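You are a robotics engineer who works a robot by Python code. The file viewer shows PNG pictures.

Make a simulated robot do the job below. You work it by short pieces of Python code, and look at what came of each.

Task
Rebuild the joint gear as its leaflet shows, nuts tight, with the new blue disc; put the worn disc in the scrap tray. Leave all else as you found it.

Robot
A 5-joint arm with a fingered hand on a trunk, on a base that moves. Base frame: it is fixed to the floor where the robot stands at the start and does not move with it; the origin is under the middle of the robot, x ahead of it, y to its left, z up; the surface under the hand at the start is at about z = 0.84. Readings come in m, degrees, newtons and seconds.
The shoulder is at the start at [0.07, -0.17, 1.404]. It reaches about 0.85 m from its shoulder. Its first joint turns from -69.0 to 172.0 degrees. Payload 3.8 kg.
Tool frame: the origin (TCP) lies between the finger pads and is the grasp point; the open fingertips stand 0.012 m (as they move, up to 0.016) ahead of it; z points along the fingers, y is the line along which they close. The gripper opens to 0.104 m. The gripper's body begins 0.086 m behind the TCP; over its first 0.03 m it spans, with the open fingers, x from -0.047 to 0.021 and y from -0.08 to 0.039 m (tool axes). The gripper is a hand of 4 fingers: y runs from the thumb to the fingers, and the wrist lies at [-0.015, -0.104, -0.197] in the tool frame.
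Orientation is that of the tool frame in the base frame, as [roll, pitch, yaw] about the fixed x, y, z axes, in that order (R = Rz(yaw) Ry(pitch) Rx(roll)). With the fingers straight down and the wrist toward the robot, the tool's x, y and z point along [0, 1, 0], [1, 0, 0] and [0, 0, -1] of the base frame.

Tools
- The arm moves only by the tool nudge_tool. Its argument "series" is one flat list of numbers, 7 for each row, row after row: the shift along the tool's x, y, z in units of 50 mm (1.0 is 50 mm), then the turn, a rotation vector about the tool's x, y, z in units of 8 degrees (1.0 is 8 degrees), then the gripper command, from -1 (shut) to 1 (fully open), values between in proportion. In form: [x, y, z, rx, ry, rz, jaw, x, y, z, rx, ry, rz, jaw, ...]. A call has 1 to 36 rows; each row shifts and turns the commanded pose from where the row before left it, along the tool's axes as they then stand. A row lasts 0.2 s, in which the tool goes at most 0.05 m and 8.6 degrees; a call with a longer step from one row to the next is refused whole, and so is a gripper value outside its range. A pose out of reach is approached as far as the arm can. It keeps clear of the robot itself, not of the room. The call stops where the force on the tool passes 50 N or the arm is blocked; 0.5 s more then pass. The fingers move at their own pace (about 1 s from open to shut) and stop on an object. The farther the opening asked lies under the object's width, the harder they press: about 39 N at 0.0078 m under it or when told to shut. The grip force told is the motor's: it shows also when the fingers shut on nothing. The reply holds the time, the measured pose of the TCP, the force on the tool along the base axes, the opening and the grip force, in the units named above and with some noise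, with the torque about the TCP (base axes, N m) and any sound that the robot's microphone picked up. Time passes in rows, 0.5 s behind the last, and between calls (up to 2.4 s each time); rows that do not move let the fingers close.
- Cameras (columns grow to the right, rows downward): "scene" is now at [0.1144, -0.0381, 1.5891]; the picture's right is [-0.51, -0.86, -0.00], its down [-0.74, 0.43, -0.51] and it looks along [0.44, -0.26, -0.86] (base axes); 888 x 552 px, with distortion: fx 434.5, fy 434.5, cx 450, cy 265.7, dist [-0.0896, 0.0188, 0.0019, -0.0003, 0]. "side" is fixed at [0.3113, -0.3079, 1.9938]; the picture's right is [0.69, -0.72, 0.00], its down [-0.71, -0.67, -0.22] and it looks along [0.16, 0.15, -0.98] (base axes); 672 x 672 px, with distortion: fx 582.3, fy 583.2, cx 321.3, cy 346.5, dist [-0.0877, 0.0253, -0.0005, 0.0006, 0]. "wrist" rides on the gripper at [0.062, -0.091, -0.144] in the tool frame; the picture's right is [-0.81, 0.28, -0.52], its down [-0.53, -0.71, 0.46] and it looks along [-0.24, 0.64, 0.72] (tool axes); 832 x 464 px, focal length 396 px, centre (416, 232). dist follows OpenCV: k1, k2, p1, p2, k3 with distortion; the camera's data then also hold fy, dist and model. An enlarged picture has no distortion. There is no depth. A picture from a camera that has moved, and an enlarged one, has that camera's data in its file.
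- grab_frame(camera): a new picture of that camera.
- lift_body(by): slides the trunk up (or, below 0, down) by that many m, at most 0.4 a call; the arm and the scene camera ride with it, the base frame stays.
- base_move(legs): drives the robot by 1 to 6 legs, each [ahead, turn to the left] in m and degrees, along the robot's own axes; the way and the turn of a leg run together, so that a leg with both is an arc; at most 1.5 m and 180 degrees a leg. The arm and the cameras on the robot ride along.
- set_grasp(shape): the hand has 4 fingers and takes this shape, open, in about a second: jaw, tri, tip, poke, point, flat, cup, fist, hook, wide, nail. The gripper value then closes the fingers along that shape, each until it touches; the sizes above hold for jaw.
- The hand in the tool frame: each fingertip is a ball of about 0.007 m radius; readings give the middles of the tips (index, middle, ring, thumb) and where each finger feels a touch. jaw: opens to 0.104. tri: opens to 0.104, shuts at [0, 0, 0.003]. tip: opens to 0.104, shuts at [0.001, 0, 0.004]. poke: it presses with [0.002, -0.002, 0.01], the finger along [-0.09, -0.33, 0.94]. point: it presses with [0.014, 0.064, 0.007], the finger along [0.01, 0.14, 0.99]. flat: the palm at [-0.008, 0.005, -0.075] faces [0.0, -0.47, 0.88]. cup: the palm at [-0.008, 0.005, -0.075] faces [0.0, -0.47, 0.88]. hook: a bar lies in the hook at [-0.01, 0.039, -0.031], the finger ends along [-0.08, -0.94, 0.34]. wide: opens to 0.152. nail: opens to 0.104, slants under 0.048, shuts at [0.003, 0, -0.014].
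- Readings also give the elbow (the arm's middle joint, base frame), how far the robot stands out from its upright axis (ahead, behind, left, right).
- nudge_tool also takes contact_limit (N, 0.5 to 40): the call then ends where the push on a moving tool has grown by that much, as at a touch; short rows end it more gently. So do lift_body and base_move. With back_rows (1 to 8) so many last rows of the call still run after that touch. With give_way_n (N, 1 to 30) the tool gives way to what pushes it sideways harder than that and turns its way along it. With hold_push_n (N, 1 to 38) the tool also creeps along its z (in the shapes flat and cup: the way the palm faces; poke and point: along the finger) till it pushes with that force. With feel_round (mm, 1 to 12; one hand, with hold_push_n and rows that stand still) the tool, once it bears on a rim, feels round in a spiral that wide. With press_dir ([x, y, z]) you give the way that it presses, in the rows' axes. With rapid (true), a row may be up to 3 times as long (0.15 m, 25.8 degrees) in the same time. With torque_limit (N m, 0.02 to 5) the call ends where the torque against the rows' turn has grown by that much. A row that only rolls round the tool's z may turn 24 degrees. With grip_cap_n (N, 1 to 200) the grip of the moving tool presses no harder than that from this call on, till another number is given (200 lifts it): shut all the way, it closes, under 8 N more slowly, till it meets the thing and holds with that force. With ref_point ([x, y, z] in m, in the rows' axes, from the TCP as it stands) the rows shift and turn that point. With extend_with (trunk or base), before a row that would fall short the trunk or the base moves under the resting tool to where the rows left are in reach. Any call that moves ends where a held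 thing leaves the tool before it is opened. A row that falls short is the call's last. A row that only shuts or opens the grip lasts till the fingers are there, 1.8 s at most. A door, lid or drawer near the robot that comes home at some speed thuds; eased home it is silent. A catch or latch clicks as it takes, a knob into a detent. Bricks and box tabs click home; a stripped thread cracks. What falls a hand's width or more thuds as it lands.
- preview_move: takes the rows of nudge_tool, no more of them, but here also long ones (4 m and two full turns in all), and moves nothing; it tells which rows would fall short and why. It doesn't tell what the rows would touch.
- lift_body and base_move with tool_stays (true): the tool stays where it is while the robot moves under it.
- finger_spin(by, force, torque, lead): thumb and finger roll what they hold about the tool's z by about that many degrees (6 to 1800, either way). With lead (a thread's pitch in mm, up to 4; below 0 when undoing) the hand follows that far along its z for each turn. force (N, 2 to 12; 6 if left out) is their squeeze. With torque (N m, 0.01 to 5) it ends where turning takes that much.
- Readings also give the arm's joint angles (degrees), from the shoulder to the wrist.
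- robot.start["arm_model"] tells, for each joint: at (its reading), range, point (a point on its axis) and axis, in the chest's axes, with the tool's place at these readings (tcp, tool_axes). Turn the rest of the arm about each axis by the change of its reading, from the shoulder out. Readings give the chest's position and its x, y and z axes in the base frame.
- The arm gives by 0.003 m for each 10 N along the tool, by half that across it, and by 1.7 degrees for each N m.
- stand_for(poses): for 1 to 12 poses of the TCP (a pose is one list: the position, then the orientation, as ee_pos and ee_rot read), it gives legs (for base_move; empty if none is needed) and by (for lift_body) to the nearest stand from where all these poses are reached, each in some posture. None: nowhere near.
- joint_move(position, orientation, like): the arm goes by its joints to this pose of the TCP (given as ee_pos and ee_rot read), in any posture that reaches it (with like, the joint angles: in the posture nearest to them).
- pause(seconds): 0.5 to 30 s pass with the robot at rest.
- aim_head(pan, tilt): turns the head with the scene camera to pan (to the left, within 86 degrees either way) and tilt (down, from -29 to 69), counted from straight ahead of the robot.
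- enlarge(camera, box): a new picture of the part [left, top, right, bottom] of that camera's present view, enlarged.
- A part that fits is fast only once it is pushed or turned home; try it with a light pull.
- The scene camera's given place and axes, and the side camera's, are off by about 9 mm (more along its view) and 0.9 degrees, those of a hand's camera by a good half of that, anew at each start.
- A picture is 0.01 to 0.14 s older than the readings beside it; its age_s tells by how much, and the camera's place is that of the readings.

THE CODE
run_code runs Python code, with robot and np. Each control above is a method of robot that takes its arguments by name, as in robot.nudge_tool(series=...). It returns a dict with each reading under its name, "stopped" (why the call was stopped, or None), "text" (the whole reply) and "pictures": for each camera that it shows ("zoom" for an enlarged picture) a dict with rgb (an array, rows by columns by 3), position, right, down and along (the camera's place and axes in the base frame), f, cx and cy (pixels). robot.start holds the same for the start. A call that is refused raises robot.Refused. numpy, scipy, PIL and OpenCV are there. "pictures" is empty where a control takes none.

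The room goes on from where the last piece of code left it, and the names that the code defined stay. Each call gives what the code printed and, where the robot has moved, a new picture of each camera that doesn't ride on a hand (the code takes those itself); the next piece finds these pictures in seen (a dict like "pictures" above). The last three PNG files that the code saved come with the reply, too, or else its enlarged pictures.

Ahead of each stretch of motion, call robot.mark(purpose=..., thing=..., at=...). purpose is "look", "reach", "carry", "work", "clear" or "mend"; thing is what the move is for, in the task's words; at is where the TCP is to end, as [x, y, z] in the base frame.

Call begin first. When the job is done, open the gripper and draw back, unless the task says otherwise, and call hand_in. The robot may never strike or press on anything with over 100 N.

Request:
begin()

```text
The code runs in /workdir/runs/start0.
clock: 0.0
ee_pos: [0.3716, -0.3326, 1.0188]
ee_rot: [179.9, 0.0, 90.0]
wrist_force: [0.3, -0.9, 0.4]
moment: [-0.01, -0.03, -0.01]
finger_gap: 0.1036
grasp_force: 0.0
shape: jaw
fingertips: [[0.0055, 0.0583, 0.0034], [-0.0109, 0.0586, 0.0053], [-0.0279, 0.0587, -0.0003], [-0.0004, -0.0586, 0.0024]]
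joint angles: [-53.0, 104.2, 0.0, 129.3, 0.0, -39.2, 104.2]
elbow: [0.1522, -0.5009, 1.4284]
trunk travel left (down, up): [-0.856, 0.084]
robot x, y, heading: [-0.0, 0.0008, -0.2]
stands out: [0.448, 0.272, 0.309, 0.575]
chest position: [-0.0001, 0.0003, 1.4031]
chest axes: [[1.0, 0.0, 0.0], [0.0, 1.0, 0.0003], [0.0, -0.0003, 1.0]]
head pan, tilt: [-30.4, 59.1]
at 0 s; pictures: scene, side
```

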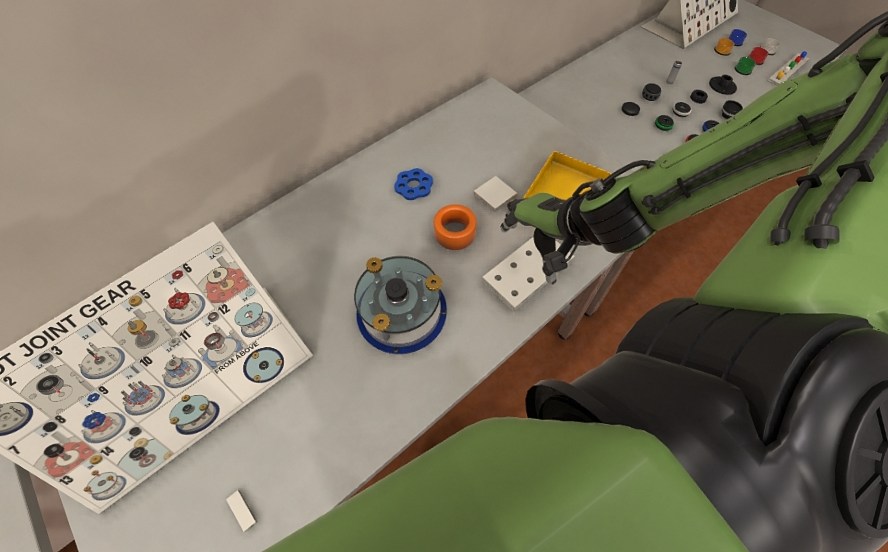

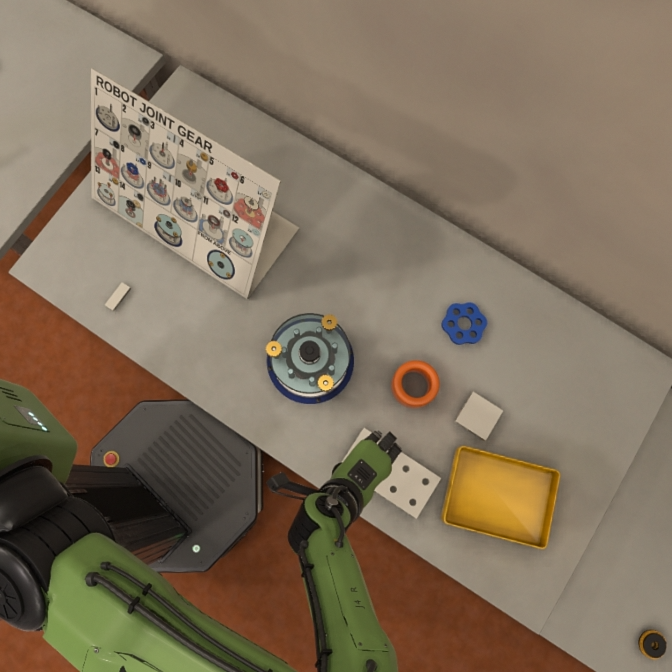

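```python
from PIL import Image
import json
print(robot.start.keys())
print(robot.start['arm_model'])
def sv(p,name):
    Image.fromarray(np.asarray(p['rgb']).astype(np.uint8)).save(name)
def zoom(cam,box,name):
    r=robot.enlarge(camera=cam,box=box)
    p=r['pictures']['zoom']; sv(p,name); print(name,p['rgb'].shape,p['f'],p['cx'],p['cy'])
    return p
z=zoom('scene',[0,215,320,520],'a.png')
z=zoom('side',[80,60,300,300],'b.png')
z=zoom('scene',[340,240,460,360],'c.png')
```

```text
dict_keys(['stopped', 'text', 'clock', 'ee_pos', 'ee_rot', 'wrist_force', 'moment', 'finger_gap', 'grasp_force', 'shape', 'fingertips', 'joint angles', 'elbow', 'trunk travel left (down, up)', 'robot x, y, heading', 'stands out', 'chest position', 'chest axes', 'head pan, tilt', 'pictures', 'arm_model'])
{'at': [-52.99, 104.19, 0.0, 129.25, 0.0, -39.24, 104.18], 'range': [[-66.0, 170.0], [-23.0, 147.0], [0.0, 0.0], [2.0, 144.0], [0.0, 0.0], [-115.0, 115.0], [-172.0, 172.0]], 'point': [[0.07, -0.1, 0.0001], [0.07, -0.1692, 0.0001], [0.0899, -0.268, 0.0152], [0.1543, -0.4984, 0.0266], [0.2011, -0.465, -0.0495], [0.2671, -0.3468, -0.1868], [0.3002, -0.3468, -0.2307]], 'axis': [[0.0, -1.0, 0.0003], [-0.6019, 0.0002, 0.7986], [0.0, 0.0, 0.0], [0.7742, 0.2453, 0.5835], [0.0, 0.0, 0.0], [0.7742, 0.2453, 0.5835], [0.6019, 0.0, -0.7986]], 'slides': [False, False, False, False, False, False, False], 'tcp': [0.3715, -0.3318, -0.384], 'tool_axes': [[-0.0002, 1.0, -0.0002], [1.0, 0.0002, 0.0001], [0.0001, -0.0002, -1.0]]}
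a.png (549, 888, 3) 710.1 843.7 92.3
b.png (672, 672, 3) 1568.3 701.3 797.0
c.png (549, 888, 3) 1972.8 673.1 117.5
at 0 s; pictures: a.png, b.png, c.png
```

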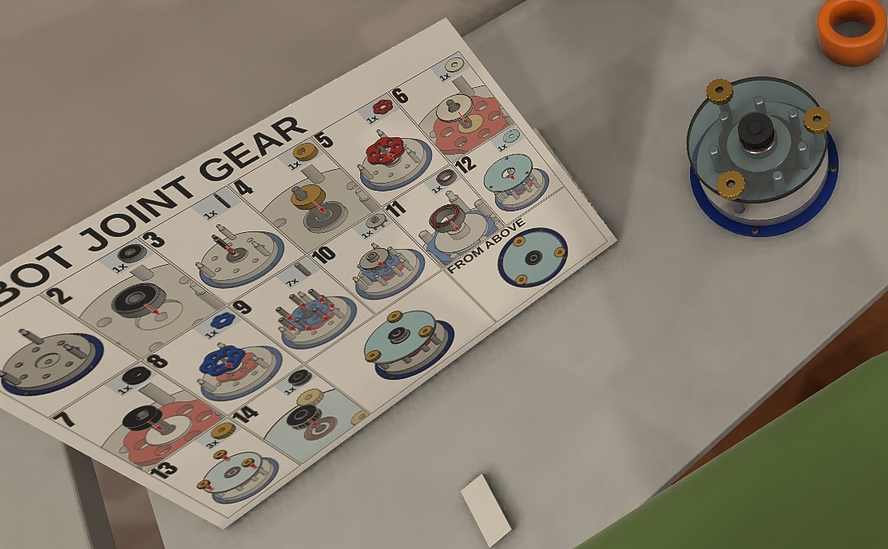

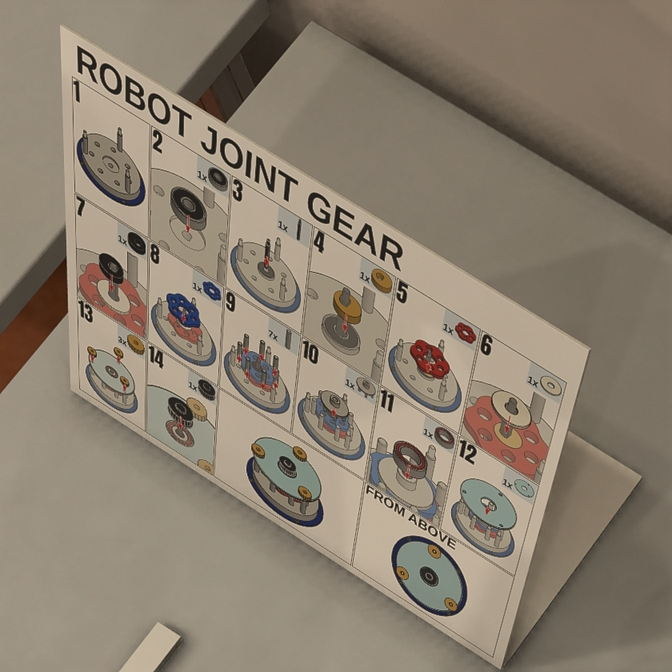

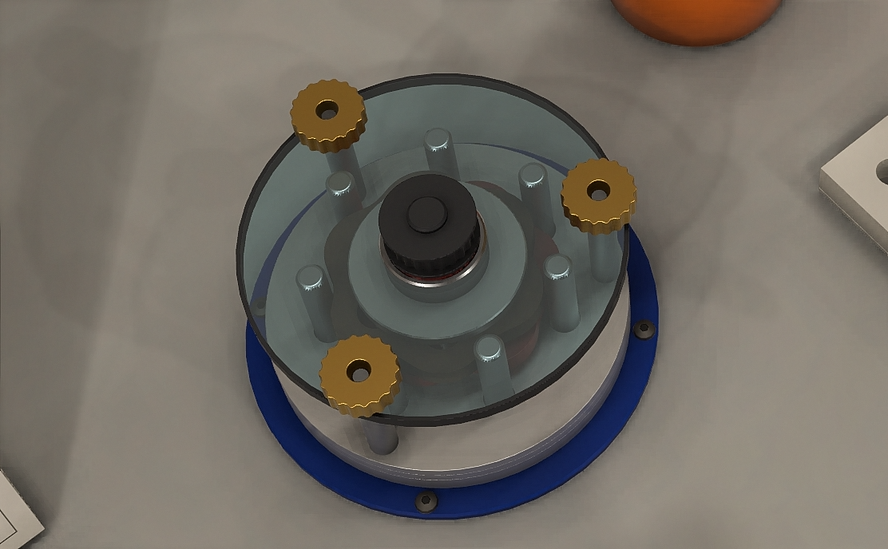

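```python
import cv2
z=zoom('scene',[130,235,280,345],'a.png')
z=zoom('scene',[0,320,160,440],'b.png')
z=zoom('scene',[40,400,190,510],'c.png')
```

```text
a.png (549, 888, 3) 2066.4 1652.7 155.8
b.png (549, 888, 3) 1782.6 2075.9 -230.2
c.png (549, 888, 3) 1876.3 1996.7 -600.9
at 0 s; pictures: a.png, b.png, c.png
```

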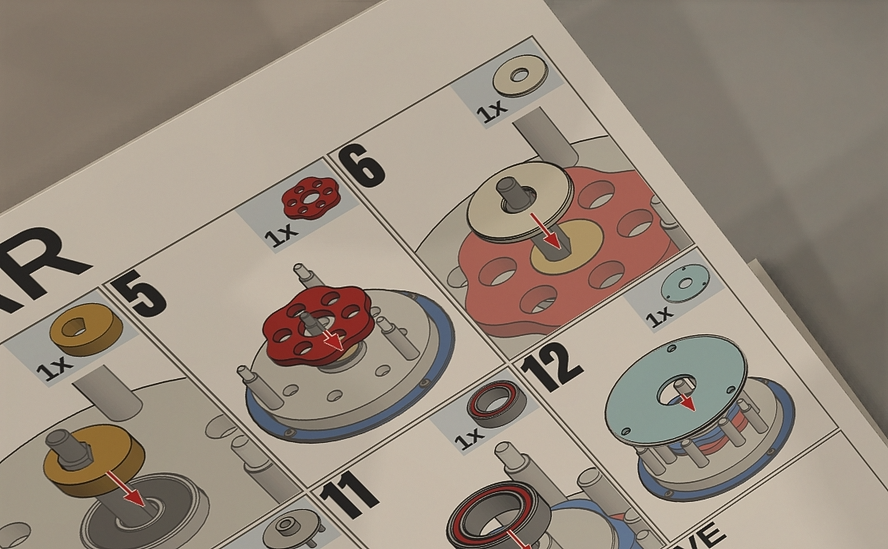

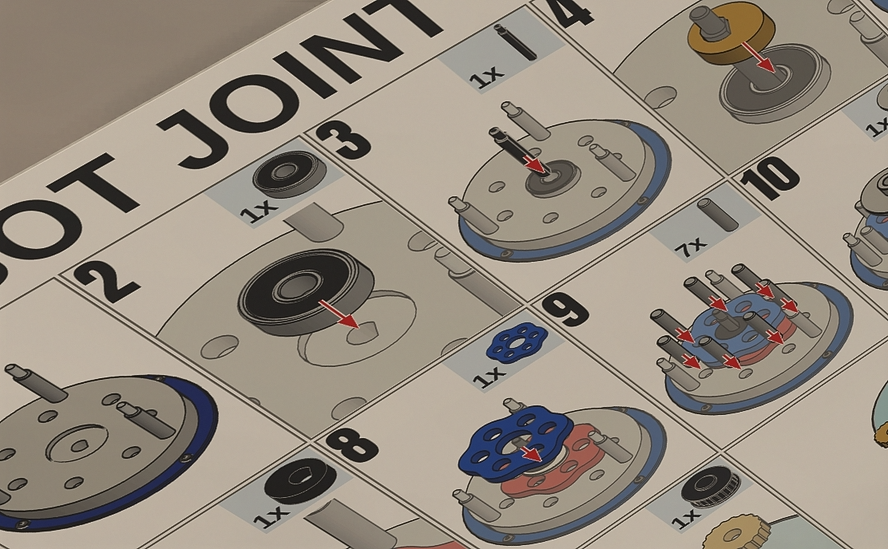

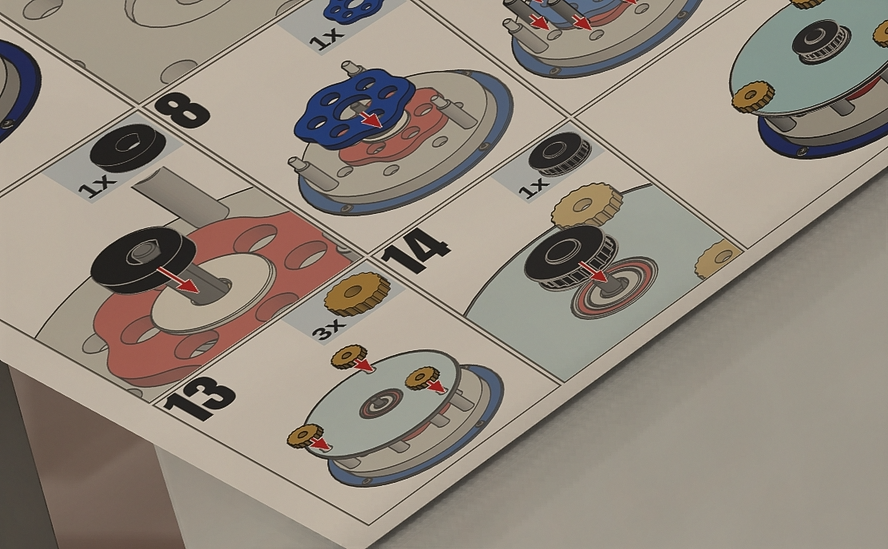

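```python
z=zoom('scene',[150,300,300,400],'a.png')
z=zoom('side',[85,90,197,202],'b.png')
z=zoom('side',[160,150,272,262],'c.png')
```

```text
a.png (549, 888, 3) 2254.8 1654.3 -179.4
b.png (672, 672, 3) 3309.2 1384.9 1499.3
c.png (672, 672, 3) 3406.1 960.0 1166.3
at 0 s; pictures: a.png, b.png, c.png
```

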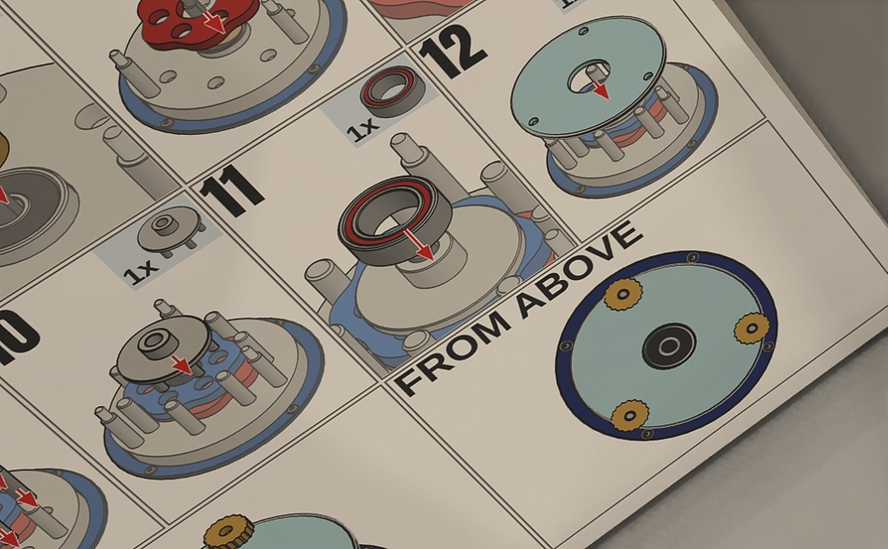

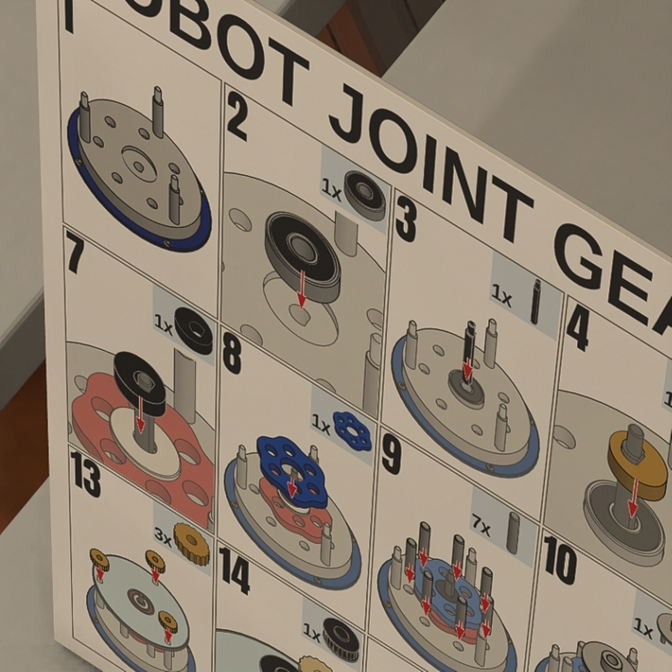

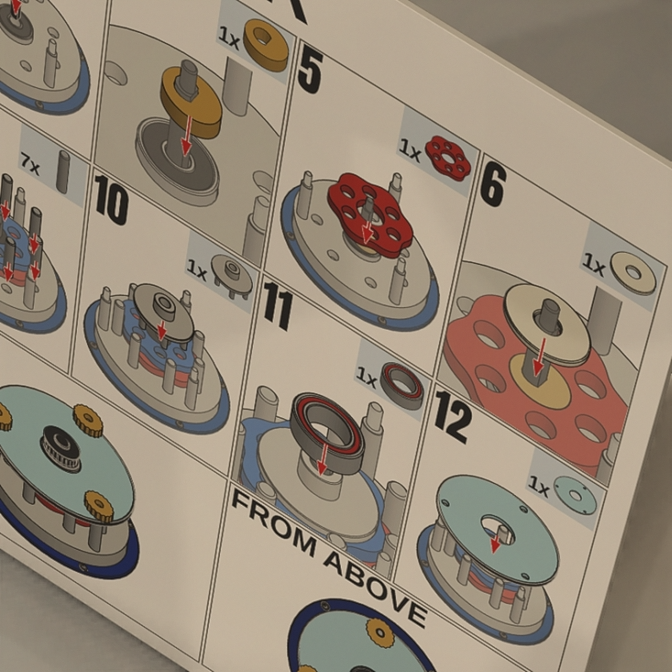

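```python
z=zoom('side',[255,300,367,412],'a.png')
z=zoom('side',[380,290,520,450],'b.png')
z=zoom('scene',[380,150,560,320],'c.png')
```

```text
a.png (672, 672, 3) 3486.7 397.9 278.7
b.png (672, 672, 3) 2419.8 -204.3 236.8
c.png (549, 888, 3) 1388.0 378.7 374.9
at 0 s; pictures: a.png, b.png, c.png
```

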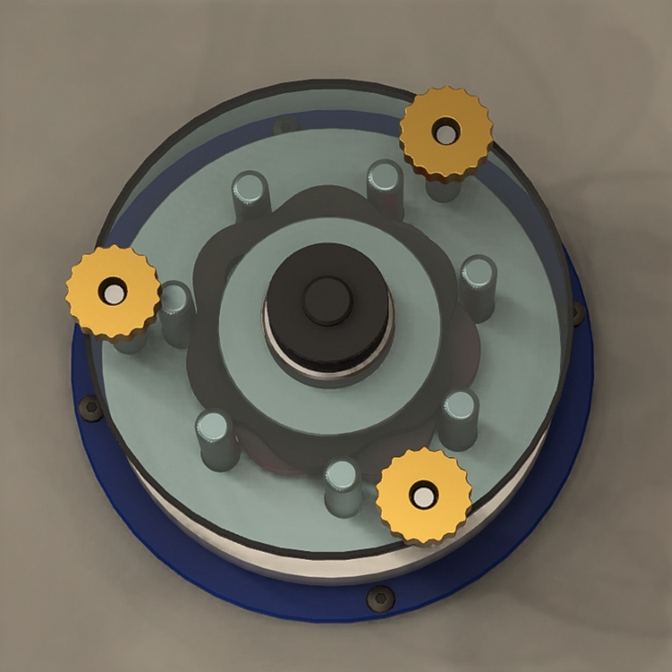

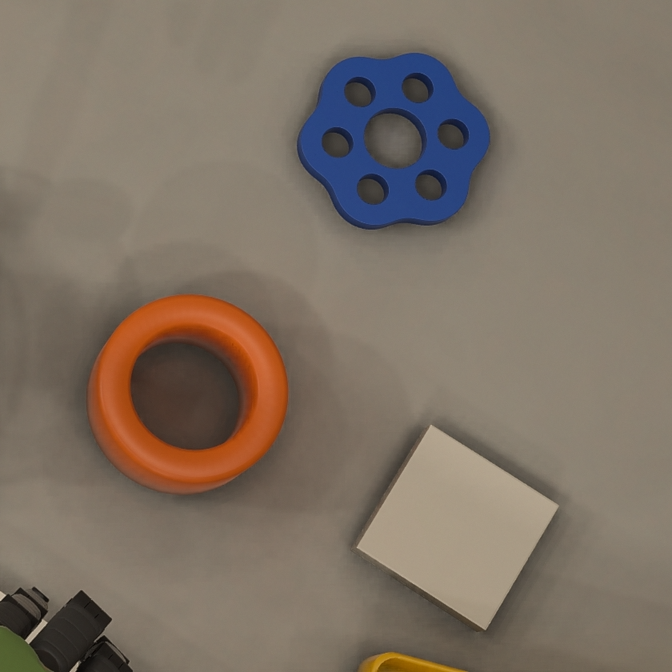

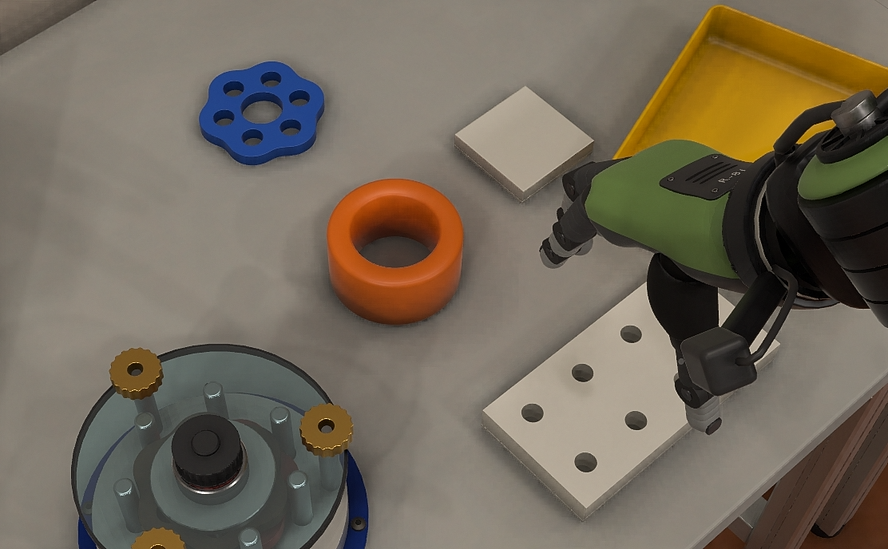

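```python
from scipy.spatial.transform import Rotation as Rot
from scipy.optimize import least_squares
np.set_printoptions(precision=4,suppress=True,linewidth=150)
for k,p in robot.start['pictures'].items():
    print(k,{a:(b if a!='rgb' else b.shape) for a,b in p.items()})
def camR(p): return np.array([p['right'],p['down'],p['along']],float).T
def ray(p,u,v):
    fy=p.get('fy',p['f']) or p['f']
    if p.get('dist') is not None:
        K=np.array([[p['f'],0,p['cx']],[0,fy,p['cy']],[0,0,1]],float)
        x,y=cv2.undistortPoints(np.array([[[u,v]]],float),K,np.array(p['dist'],float)).ravel()
    else: x,y=(u-p['cx'])/p['f'],(v-p['cy'])/fy
    d=camR(p)@np.array([x,y,1.]); return np.array(p['position'],float),d/np.linalg.norm(d)
def onz(p,u,v,z):
    o,d=ray(p,u,v); return o+d*(z-o[2])/d[2]
def proj(p,X):
    X=np.atleast_2d(X); c=(X-np.array(p['position']))@camR(p)
    x,y=c[:,0]/c[:,2],c[:,1]/c[:,2]
    if p.get('dist') is not None:
        k1,k2,p1,p2,k3=p['dist']; r2=x*x+y*y; s=1+k1*r2+k2*r2**2+k3*r2**3
        x,y=x*s+2*p1*x*y+p2*(r2+2*x*x),y*s+p1*(r2+2*y*y)+2*p2*x*y
    fy=p.get('fy',p['f']) or p['f']
    return np.c_[x*p['f']+p['cx'],y*fy+p['cy']]
def tri(obs):
    A=np.zeros((3,3));b=np.zeros(3);rs=[]
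    for p,u,v in obs:
        o,d=ray(p,u,v);M=np.eye(3)-np.outer(d,d);A+=M;b+=M@o;rs.append((o,M))
    X=np.linalg.solve(A,b); return X,[round(float(np.linalg.norm(M@(X-o))),4) for o,M in rs]
zs=zoom('side',[255,300,367,412],'a.png')
zc=zoom('scene',[340,240,460,360],'b.png')
print({a:(b if a!='rgb' else b.shape) for a,b in zs.items()})
for n,a,b in [('nutA',(446,131),(327,109)),('nutB',(113,291),(359,371)),('nutC',(424,494),(598,190)),('knob',(327,300),(427,214)),('scrW',(91,408),(426,501)),('scrS',(380,598),(644,329)),('pin',(249,188),(341,183)),('pin',(384,176),(438,139)),('pin',(478,271),(533,175)),('pin',(460,405),(558,266)),('pin',(341,475),(490,348)),('pin',(212,425),(311,277))]:
    print(n,tri([(zs,*a),(zc,*b)]))
```

```text
scene {'position': array([ 0.1144, -0.0381,  1.5891]), 'right': array([-0.5055, -0.8628, -0.0002]), 'down': array([-0.7402,  0.4338, -0.5137]), 'along': array([ 0.4433, -0.2595, -0.858 ]), 'f': 434.5, 'cx': 450.0, 'cy': 265.7, 'fy': 434.5, 'dist': array([-0.0896,  0.0188,  0.0019, -0.0003,  0.    ]), 'model': 'radial', 'age_s': 0.11, 'rgb': (552, 888, 3)}
wrist {'position': array([ 0.281 , -0.2708,  1.1616]), 'right': array([ 0.275 , -0.8106,  0.517 ]), 'down': array([-0.713 , -0.5328, -0.456 ]), 'along': array([ 0.645 , -0.2432, -0.7244]), 'f': 396.1, 'cx': 416.0, 'cy': 232.0, 'age_s': 0.126, 'rgb': (464, 832, 3)}
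side {'position': array([ 0.3113, -0.3079,  1.9938]), 'right': array([ 0.6891, -0.7247,  0.    ]), 'down': array([-0.7071, -0.6723, -0.2193]), 'along': array([ 0.1589,  0.1511, -0.9757]), 'f': 582.3, 'cx': 321.3, 'cy': 346.5, 'fy': 583.2, 'dist': array([-0.0877,  0.0253, -0.0005,  0.0006,  0.    ]), 'model': 'radial', 'age_s': 0.119, 'rgb': (672, 672, 3)}
a.png (672, 672, 3) 3486.7 397.9 278.7
b.png (549, 888, 3) 1972.8 673.1 117.5
{'position': array([ 0.3113, -0.3079,  1.9938]), 'right': array([ 0.6891, -0.7247,  0.    ]), 'down': array([-0.7071, -0.6723, -0.2193]), 'along': array([ 0.1589,  0.1511, -0.9757]), 'f': 3486.7, 'cx': 397.9, 'cy': 278.7, 'age_s': 0.119, 'rgb': (672, 672, 3)}
nutA (array([ 0.5292, -0.122 ,  0.9275]), [0.0015, 0.0015])
nutB (array([ 0.4188, -0.0838,  0.9355]), [0.0016, 0.0016])
nutC (array([ 0.4406, -0.196 ,  0.932 ]), [0.0001, 0.0001])
knob (array([ 0.4627, -0.1338,  0.9365]), [0.0012, 0.0012])
scrW (array([ 0.3939, -0.0887,  0.8533]), [0.0013, 0.0013])
scrS (array([ 0.4156, -0.2006,  0.8485]), [0.0001, 0.0001])
pin (array([ 0.4623, -0.104 ,  0.9891]), [0.0034, 0.0034])
pin (array([ 0.4873, -0.1364,  0.9633]), [0.0175, 0.0175])
pin (array([ 0.493 , -0.1708,  0.9003]), [0.0216, 0.0216])
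pin (array([ 0.4761, -0.1807,  0.8291]), [0.0105, 0.0105])
pin (array([ 0.445 , -0.1524,  0.8229]), [0.0092, 0.0092])
pin (array([ 0.4232, -0.1111,  0.9709]), [0.0325, 0.0325])
at 0 s; pictures: a.png, b.png
```

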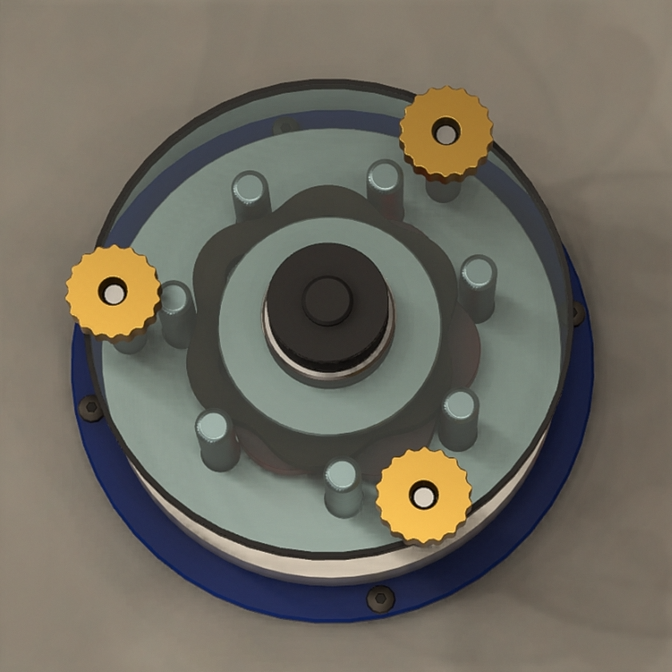

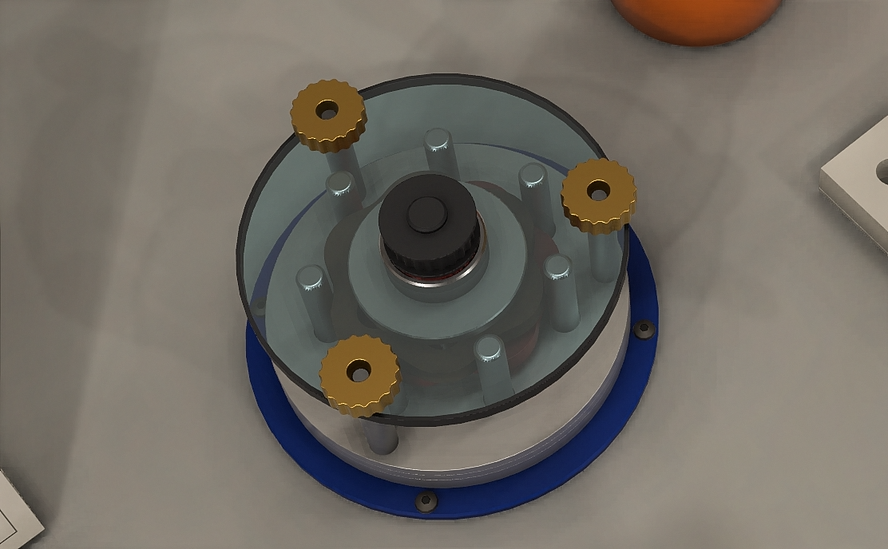

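```python
r=robot.grab_frame(camera='wrist'); w0=r['pictures']['wrist']; sv(w0,'a.png')
print(r.keys())
print(r['text'])
z=zoom('side',[330,410,570,560],'b.png')
z=zoom('scene',[200,470,290,545],'c.png')
```

```text
dict_keys(['stopped', 'text', 'taken', 'pictures'])
taken
b.png (672, 672, 3) 1586.9 -23.7 -49.1
c.png (549, 888, 3) 2776.0 1818.3 -1342.2
at 0 s; pictures: a.png, b.png, c.png
```

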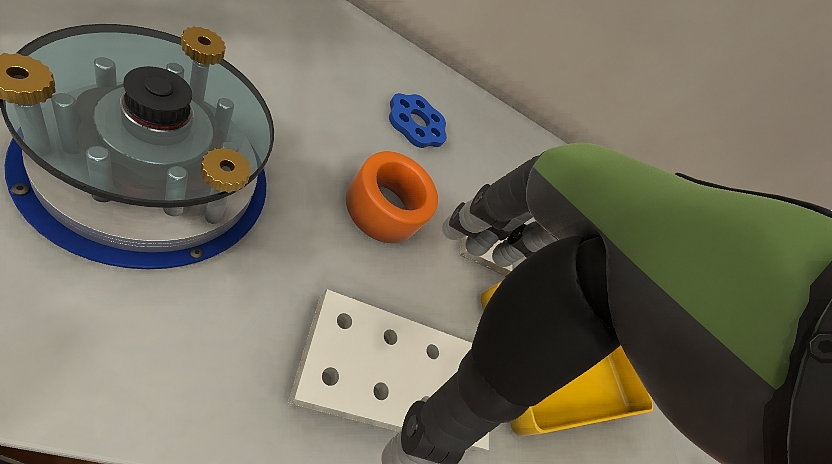

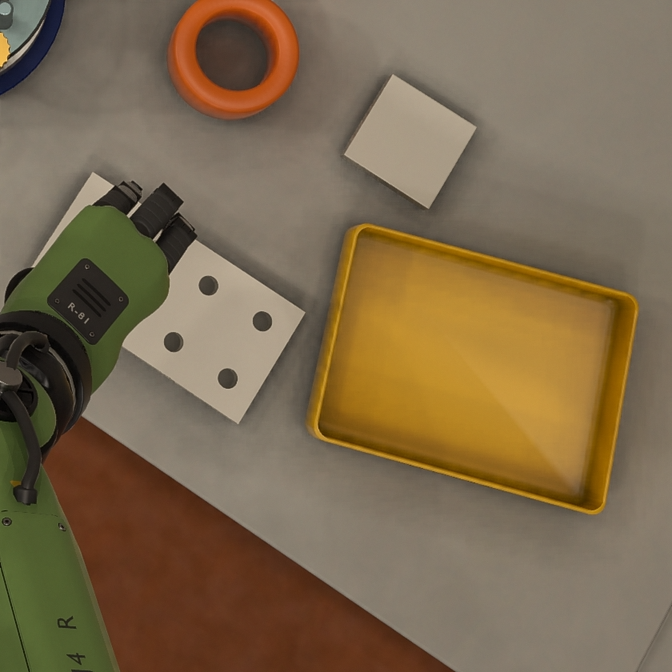

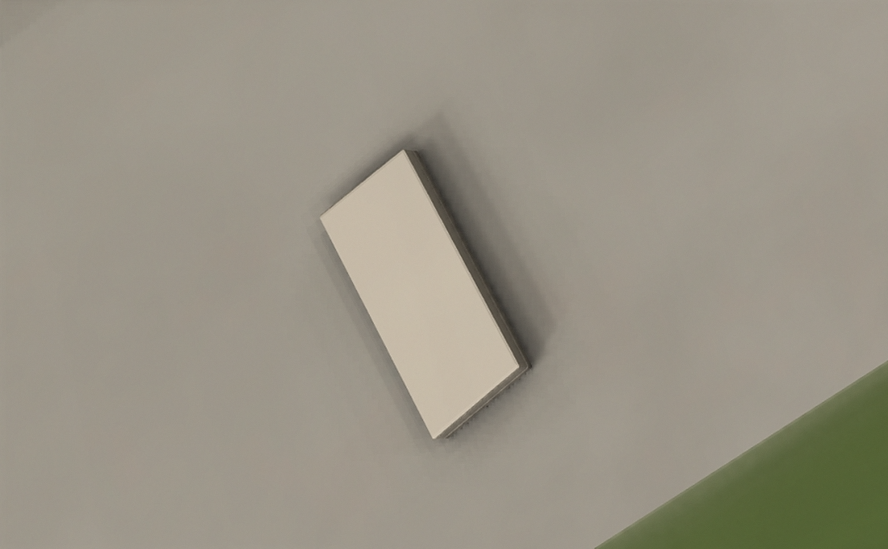

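```python
zw=zoom('wrist',[0,15,290,275],'a.png')
zw2=zoom('wrist',[90,20,250,170],'b.png')
zw3=zoom('wrist',[330,80,500,250],'c.png')
```

```text
a.png (464, 832, 3) 706.9 742.4 387.3
b.png (464, 832, 3) 1225.4 1177.0 655.8
c.png (464, 832, 3) 1081.2 418.7 414.9
at 0 s; pictures: a.png, b.png, c.png
```

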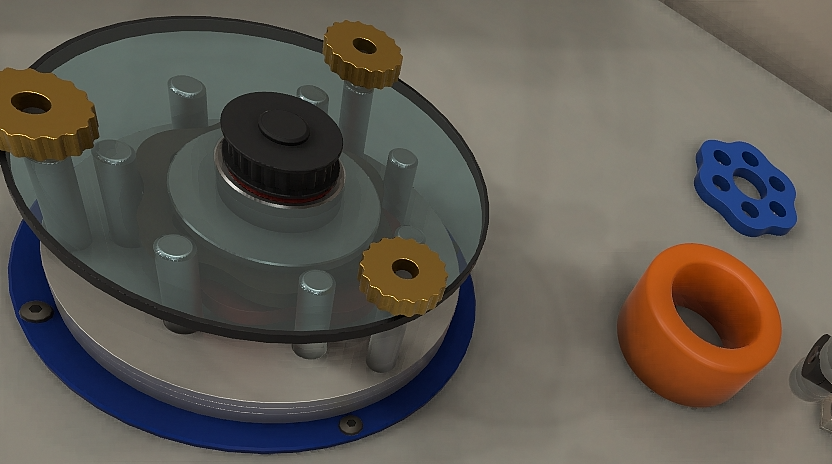

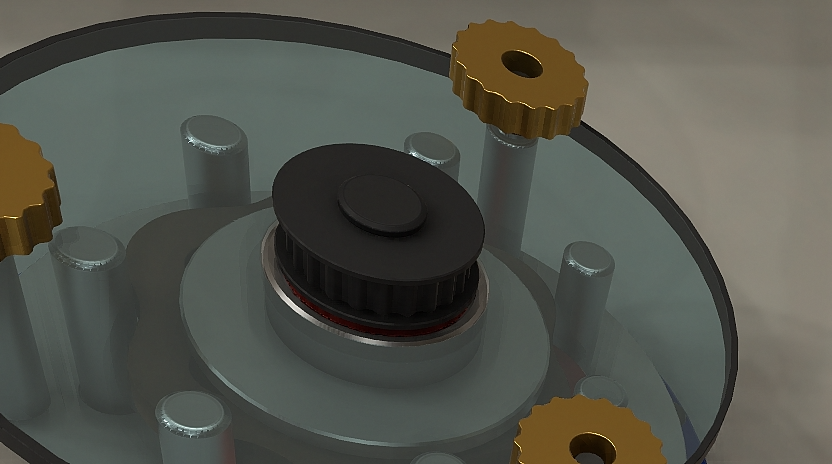

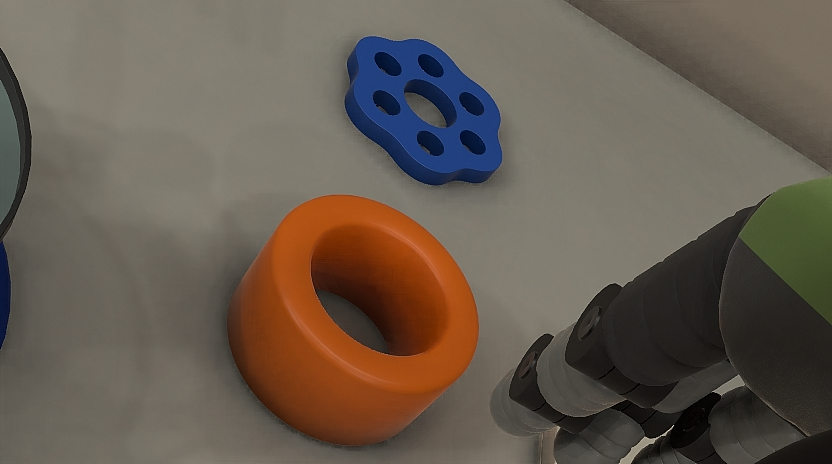

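```python
AM=robot.start['arm_model']
JI=[0,1,3,5,6]
def fk(q,chest=None,full=False):
    R=np.eye(3);t=np.zeros(3);pts=[]
    for k,i in enumerate(JI):
        a=np.array(AM['axis'][i]);a=a/np.linalg.norm(a);p=np.array(AM['point'][i])
        pts.append(R@p+t)
        Ri=Rot.from_rotvec(a*np.radians(q[k]-AM['at'][i])).as_matrix()
        t=t+R@(p-Ri@p);R=R@Ri
    P=R@np.array(AM['tcp'])+t;Rt=R@np.array(AM['tool_axes']).T
    if full: return P,Rt,pts
    return P,Rt
lo=np.array([AM['range'][i][0] for i in JI]);hi=np.array([AM['range'][i][1] for i in JI])
q0=np.array([AM['at'][i] for i in JI])
def Rdown(yaw): return Rot.from_euler('xyz',[180,0,yaw],degrees=True).as_matrix()
def ik(P,R,q=q0,h=1.403,base=(0,0,0)):
    Rb=Rot.from_euler('z',base[2],degrees=True).as_matrix()
    Pl=Rb.T@(np.array(P)-[base[0],base[1],0]);Rl=Rb.T@R
    def f(x):
        p,r=fk(x[:5]);return np.r_[(p+[0,0,x[5]]-Pl)*1000,Rot.from_matrix(r@Rl.T).as_rotvec()*300]
    s=least_squares(f,np.r_[np.clip(q,lo+.01,hi-.01),min(h,1.486)],bounds=(np.r_[lo,0.55],np.r_[hi,1.487]),x_scale=[1,1,1,1,1,.005])
    return s.x[:5].round(1),round(s.x[5],3),round(float(np.linalg.norm(s.fun)),2)
for nm,P in [('start',[.3716,-.3326,1.0188]),('gear',[.463,-.134,.93]),('nutA',[.529,-.122,.93]),('nutB',[.419,-.084,.93]),('nutC',[.44,-.196,.93]),('disc',[.73,-.33,.85]),('ring',[.56,-.33,.9]),('tray',[.53,-.6,.88])]:
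    print(nm)
    for yaw in [30,50,70,90,110,130,150]:
        print('   ',yaw,ik(P,Rdown(yaw)))
S=robot.start['pictures']
for nm,a,z in [('disc',(464,323),.85),('ring',(416,382),.89),('pad',(480,415),.85),('tray',(502,497),.86),('blk',(118,296),.85)]:
    print(nm,onz(S['side'],*a,z))
```

```text
start
    30 (array([  -4.6,   33.5,  136.6, -115. ,   67.7]), np.float64(1.364), 3.89)
    50 (array([-66. , 121.5, 135.1, -66.8, 155.7]), np.float64(1.404), 40.62)
    70 (array([-62.3, 122.2, 133.1, -57.2, 139.2]), np.float64(1.402), 0.0)
    90 (array([-53. , 104.1, 129.1, -39.1, 104.1]), np.float64(1.403), 0.0)
    110 (array([-52.3, 101.1, 121.4, -19.3,  85.2]), np.float64(1.417), 0.0)
    130 (array([-53.5, 105.1, 114.1,  -0.5,  72.6]), np.float64(1.418), 0.0)
    150 (array([-55.2, 111.9, 107.7,  16.5,  61.7]), np.float64(1.409), 0.0)
gear
    30 (array([-56.8, 130.5, 144. , -64.7, 172. ]), np.float64(1.25), 216.61)
    50 (array([-55.3, 146.3, 141.2, -58.2, 172. ]), np.float64(1.239), 157.92)
    70 (array([-46.8, 147. , 141.7, -48.9, 164.6]), np.float64(1.204), 113.99)
    90 (array([-35.4, 147. , 141.3, -34.9, 149.8]), np.float64(1.156), 82.47)
    110 (array([-23.7, 147. , 137.8, -15.2, 136.9]), np.float64(1.1), 60.08)
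    130 (array([-13.5, 147. , 131.6,   7.3, 124.9]), np.float64(1.041), 54.56)
    150 (array([-13.3, 142.8, 127.7,  20.3, 106.5]), np.float64(1.04), 69.25)
nutA
    30 (array([-52.1, 134.8, 138.5, -56.9, 172. ]), np.float64(1.229), 247.26)
    50 (array([-50. , 147. , 133. , -45.8, 172. ]), np.float64(1.217), 184.21)
    70 (array([-41.2, 147. , 133.2, -35.8, 165.3]), np.float64(1.174), 142.45)
    90 (array([-30.5, 147. , 132. , -21.9, 151.2]), np.float64(1.119), 113.65)
    110 (array([-20.6, 147. , 128.4,  -4.4, 138.3]), np.float64(1.062), 97.22)
    130 (array([-14.7, 147. , 124.1,  11.5, 124.9]), np.float64(1.025), 100.05)
    150 (array([-14.6, 144.5, 121.4,  22.6, 106.9]), np.float64(1.027), 118.45)
nutB
    30 (array([-58.7, 130.6, 144. , -60.3, 172. ]), np.float64(1.266), 237.5)
    50 (array([-55.5, 146.9, 144. , -56.8, 172. ]), np.float64(1.243), 181.88)
    70 (array([-46. , 147. , 144. , -45.8, 165.6]), np.float64(1.205), 142.37)
    90 (array([-32.5, 147. , 144. , -30.8, 151.3]), np.float64(1.147), 112.8)
    110 (array([-18. , 147. , 144. , -14.3, 139.4]), np.float64(1.082), 86.91)
    130 (array([ -8.3, 147. , 142.4,   1. , 127.5]), np.float64(1.041), 76.87)
    150 (array([ -9.8, 141.3, 139. ,  12.1, 107.9]), np.float64(1.048), 85.37)
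nutC
    30 (array([-61. , 127.3, 144. , -70.6, 172. ]), np.float64(1.267), 173.53)
    50 (array([-62.3, 143.2, 138.6, -62.7, 172. ]), np.float64(1.275), 115.01)
    70 (array([-56.4, 147. , 138.7, -55.3, 163.9]), np.float64(1.251), 66.59)
    90 (array([-45.6, 147. , 139.5, -42.6, 147.8]), np.float64(1.207), 31.94)
    110 (array([-34.4, 147. , 136.9, -23.5, 133.2]), np.float64(1.159), 5.84)
    130 (array([-25.4, 143.5, 130.7,  -0. , 116.9]), np.float64(1.111), 0.0)
    150 (array([-16.2, 142.7, 121.7,  27. , 104.6]), np.float64(1.042), 9.41)
disc
    30 (array([-60.8, 146.1,  81.6, -10.6, 172. ]), np.float64(1.125), 222.68)
    50 (array([-58.2, 147. ,  79.5,  -3.2, 172. ]), np.float64(1.101), 145.59)
    70 (array([-51.5, 147. ,  79.4,   4.8, 164.1]), np.float64(1.048), 105.96)
    90 (array([-43.5, 147. ,  78.6,  15.5, 148.7]), np.float64(0.983), 91.87)
    110 (array([-38. , 147. ,  77.2,  26.3, 133.5]), np.float64(0.939), 103.82)
    130 (array([-35.6, 147. ,  75.9,  36.1, 117.1]), np.float64(0.923), 132.13)
    150 (array([-36.1, 147. ,  74. ,  46. ,  98.6]), np.float64(0.928), 162.3)
ring
    30 (array([-62.4, 131.8, 111.7, -42.1, 172. ]), np.float64(1.267), 161.38)
    50 (array([-66. , 143.1, 104.3, -32.9, 172. ]), np.float64(1.275), 88.23)
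    70 (array([-64.9, 147. , 101.9, -26.7, 164.1]), np.float64(1.267), 29.57)
    90 (array([-53. , 144.6, 103.2, -13.2, 144.6]), np.float64(1.198), 0.0)
    110 (array([-40.6, 139.2,  99.5,   8.9, 124.4]), np.float64(1.117), 0.0)
    130 (array([-26.6, 143. ,  84.4,  45.1, 116. ]), np.float64(0.952), 1.89)
    150 (array([-28.3, 140.4,  84.2,  52.8,  96.9]), np.float64(0.978), 34.25)
tray
    30 (array([-66. , 118.9,  75.6, -12.5, 168.5]), np.float64(1.244), 93.34)
    50 (array([-66. , 122. ,  70.7,  -3.2, 155.8]), np.float64(1.232), 37.99)
    70 (array([-62.3, 122.3,  65.5,  10.4, 139.3]), np.float64(1.201), 0.0)
    90 (array([-53. , 119.5,  58.7,  31.3, 119.5]), np.float64(1.13), 0.0)
    110 (array([-46.3, 125.3,  36.5,  67.7, 109.9]), np.float64(0.97), 3.08)
    130 (array([-45.1, 124.6,  38.4,  74.8,  93. ]), np.float64(0.976), 34.64)
    150 (array([-47.6, 125.6,  37.4,  83.3,  75.7]), np.float64(0.988), 61.44)
disc [ 0.7339 -0.3081  0.85  ]
ring [ 0.5658 -0.3169  0.89  ]
pad [ 0.6132 -0.4534  0.85  ]
tray [ 0.5205 -0.5854  0.86  ]
blk [0.2842 0.2493 0.85  ]
at 0 s; pictures: none, as the robot has not moved
```

```python
import matplotlib; matplotlib.use('Agg'); import matplotlib.pyplot as plt
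def ik_or(R,j2,q):
    pass
# sample manifold: for given orientation, param (j1|..., j4)
A=[np.array(AM['axis'][i])/np.linalg.norm(AM['axis'][i]) for i in JI]
fig,axs=plt.subplots(2,4,figsize=(20,11))
for ax,yaw in zip(axs.ravel(),[60,75,90,105,120,150,180,210]):
    R=Rdown(yaw);pts=[]
    for j2 in np.arange(-20,147.1,3):
        sols=[]
        for seed in [(-50,90,j2),(-20,150,60),(30,90,0),(-20,30,150),(60,200,0)]:
            f=lambda x:Rot.from_matrix(fk([x[0],j2,90,x[1]-90,x[2]])[1]@R.T).as_rotvec()
            s=least_squares(f,seed)
            if np.linalg.norm(s.fun)<2e-3:
                x=(s.x+180)%360-180; x[1]=(s.x[1]+110)%360-110
                if not any(np.abs(x-y).max()<2 for y in sols): sols.append(x)
        for x in sols:
            for j4 in np.arange(5,144.1,5):
                q=np.array([x[0],j2,j4,x[1]-j4,x[2]])
                if (q>=lo).all() and (q<=hi).all(): pts.append(fk(q)[0])
    pts=np.array(pts)
    if len(pts):
        sc=ax.scatter(-pts[:,1],pts[:,0],c=-pts[:,2],cmap='jet',vmin=0,vmax=.8,s=14)
    ax.set_title(str(yaw));ax.set_xlim(-.3,.95);ax.set_ylim(-.2,1);ax.grid();ax.set_aspect('equal')
plt.colorbar(sc);plt.tight_layout();plt.savefig('a.png',dpi=70)
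print(robot.stand_for(poses=[[.463,-.134,.93,180,0,90]]))
print(robot.stand_for(poses=[[.463,-.134,.93,180,0,90],[.529,-.122,.93,180,0,90],[.419,-.084,.93,180,0,90]]))
```

```text
Traceback (most recent call last):
  File "code9", line 2, in <module>
    import matplotlib; matplotlib.use('Agg'); import matplotlib.pyplot as plt
    ^^^^^^^^^^^^^^^^^
ModuleNotFoundError: No module named 'matplotlib'
at 0 s; pictures: none, as the robot has not moved
```

```python
import time
t0=time.time()
A=[np.array(AM['axis'][i])/np.linalg.norm(AM['axis'][i]) for i in JI]
PT=[np.array(AM['point'][i]) for i in JI]; AT=q0.copy(); TCP0=np.array(AM['tcp']); TA0=np.array(AM['tool_axes']).T
def rod(a,t):
    K=np.array([[0,-a[2],a[1]],[a[2],0,-a[0]],[-a[1],a[0],0]]);return np.eye(3)+np.sin(t)*K+(1-np.cos(t))*K@K
def fk(q,full=False):
    R=np.eye(3);t=np.zeros(3);pts=[]
    for k in range(5):
        p=PT[k];pts.append(R@p+t)
        Ri=rod(A[k],np.radians(q[k]-AT[k]));t=t+R@(p-Ri@p);R=R@Ri
    if full: return R@TCP0+t,R@TA0,pts
    return R@TCP0+t,R@TA0
tiles=[]
for yaw in [60,75,90,105,120,150,180,210]:
    R=Rdown(yaw);pts=[]
    for j2 in np.arange(-19,147.1,4):
        sols=[]
        for seed in [(-50,90,j2),(-20,150,60),(30,90,0),(-20,30,150)]:
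            f=lambda x:Rot.from_matrix(fk([x[0],j2,90,x[1]-90,x[2]])[1]@R.T).as_rotvec()
            s=least_squares(f,seed,max_nfev=30)
            if np.linalg.norm(s.fun)<2e-3:
                x=(s.x+180)%360-180; x[1]=(s.x[1]+110)%360-110
                if not any(np.abs(x-y).max()<2 for y in sols): sols.append(x)
        for x in sols:
            for j4 in np.arange(4,144.1,7):
                q=np.array([x[0],j2,j4,x[1]-j4,x[2]])
                if (q>=lo).all() and (q<=hi).all(): pts.append(fk(q)[0])
    im=np.full((400,400,3),255,np.uint8)
    for g in np.arange(-.2,1.01,.1):
        cv2.line(im,(int((g+.2)*333),0),(int((g+.2)*333),400),(220,220,220));cv2.line(im,(0,int((g+.2)*333)),(400,int((g+.2)*333)),(220,220,220))
    cv2.circle(im,(67,333),5,(0,0,0),-1)
    for p in pts:
        c=cv2.applyColorMap(np.uint8([[np.clip(-p[2]/.8*255,0,255)]]),cv2.COLORMAP_JET)[0,0][::-1]
        cv2.circle(im,(int((-p[1]+.2)*333),int((1-p[0])*333)),3,tuple(int(v) for v in c),-1)
    cv2.putText(im,str(yaw),(5,25),0,.8,(0,0,0),2);tiles.append(im)
Image.fromarray(np.vstack([np.hstack(tiles[:4]),np.hstack(tiles[4:])])).save('a.png')
print(time.time()-t0)
print(robot.stand_for(poses=[[.463,-.134,.93,180,0,90]]))
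print(robot.stand_for(poses=[[.463,-.134,.93,180,0,90],[.529,-.122,.93,180,0,90],[.419,-.084,.93,180,0,90]]))
```

```text
45.84592080116272
{'stopped': None, 'text': 'legs: [[0.0, -45.0], [-0.1061, 0.0], [0.0, 30.0]]\nby: 0.0', 'legs': [[0.0, -45.0], [-0.1061, 0.0], [0.0, 30.0]], 'by': 0.0, 'pictures': {}}
{'stopped': None, 'text': 'legs: None\nby: None', 'legs': None, 'by': None, 'pictures': {}}
at 0 s; pictures: scene, side, a.png
```

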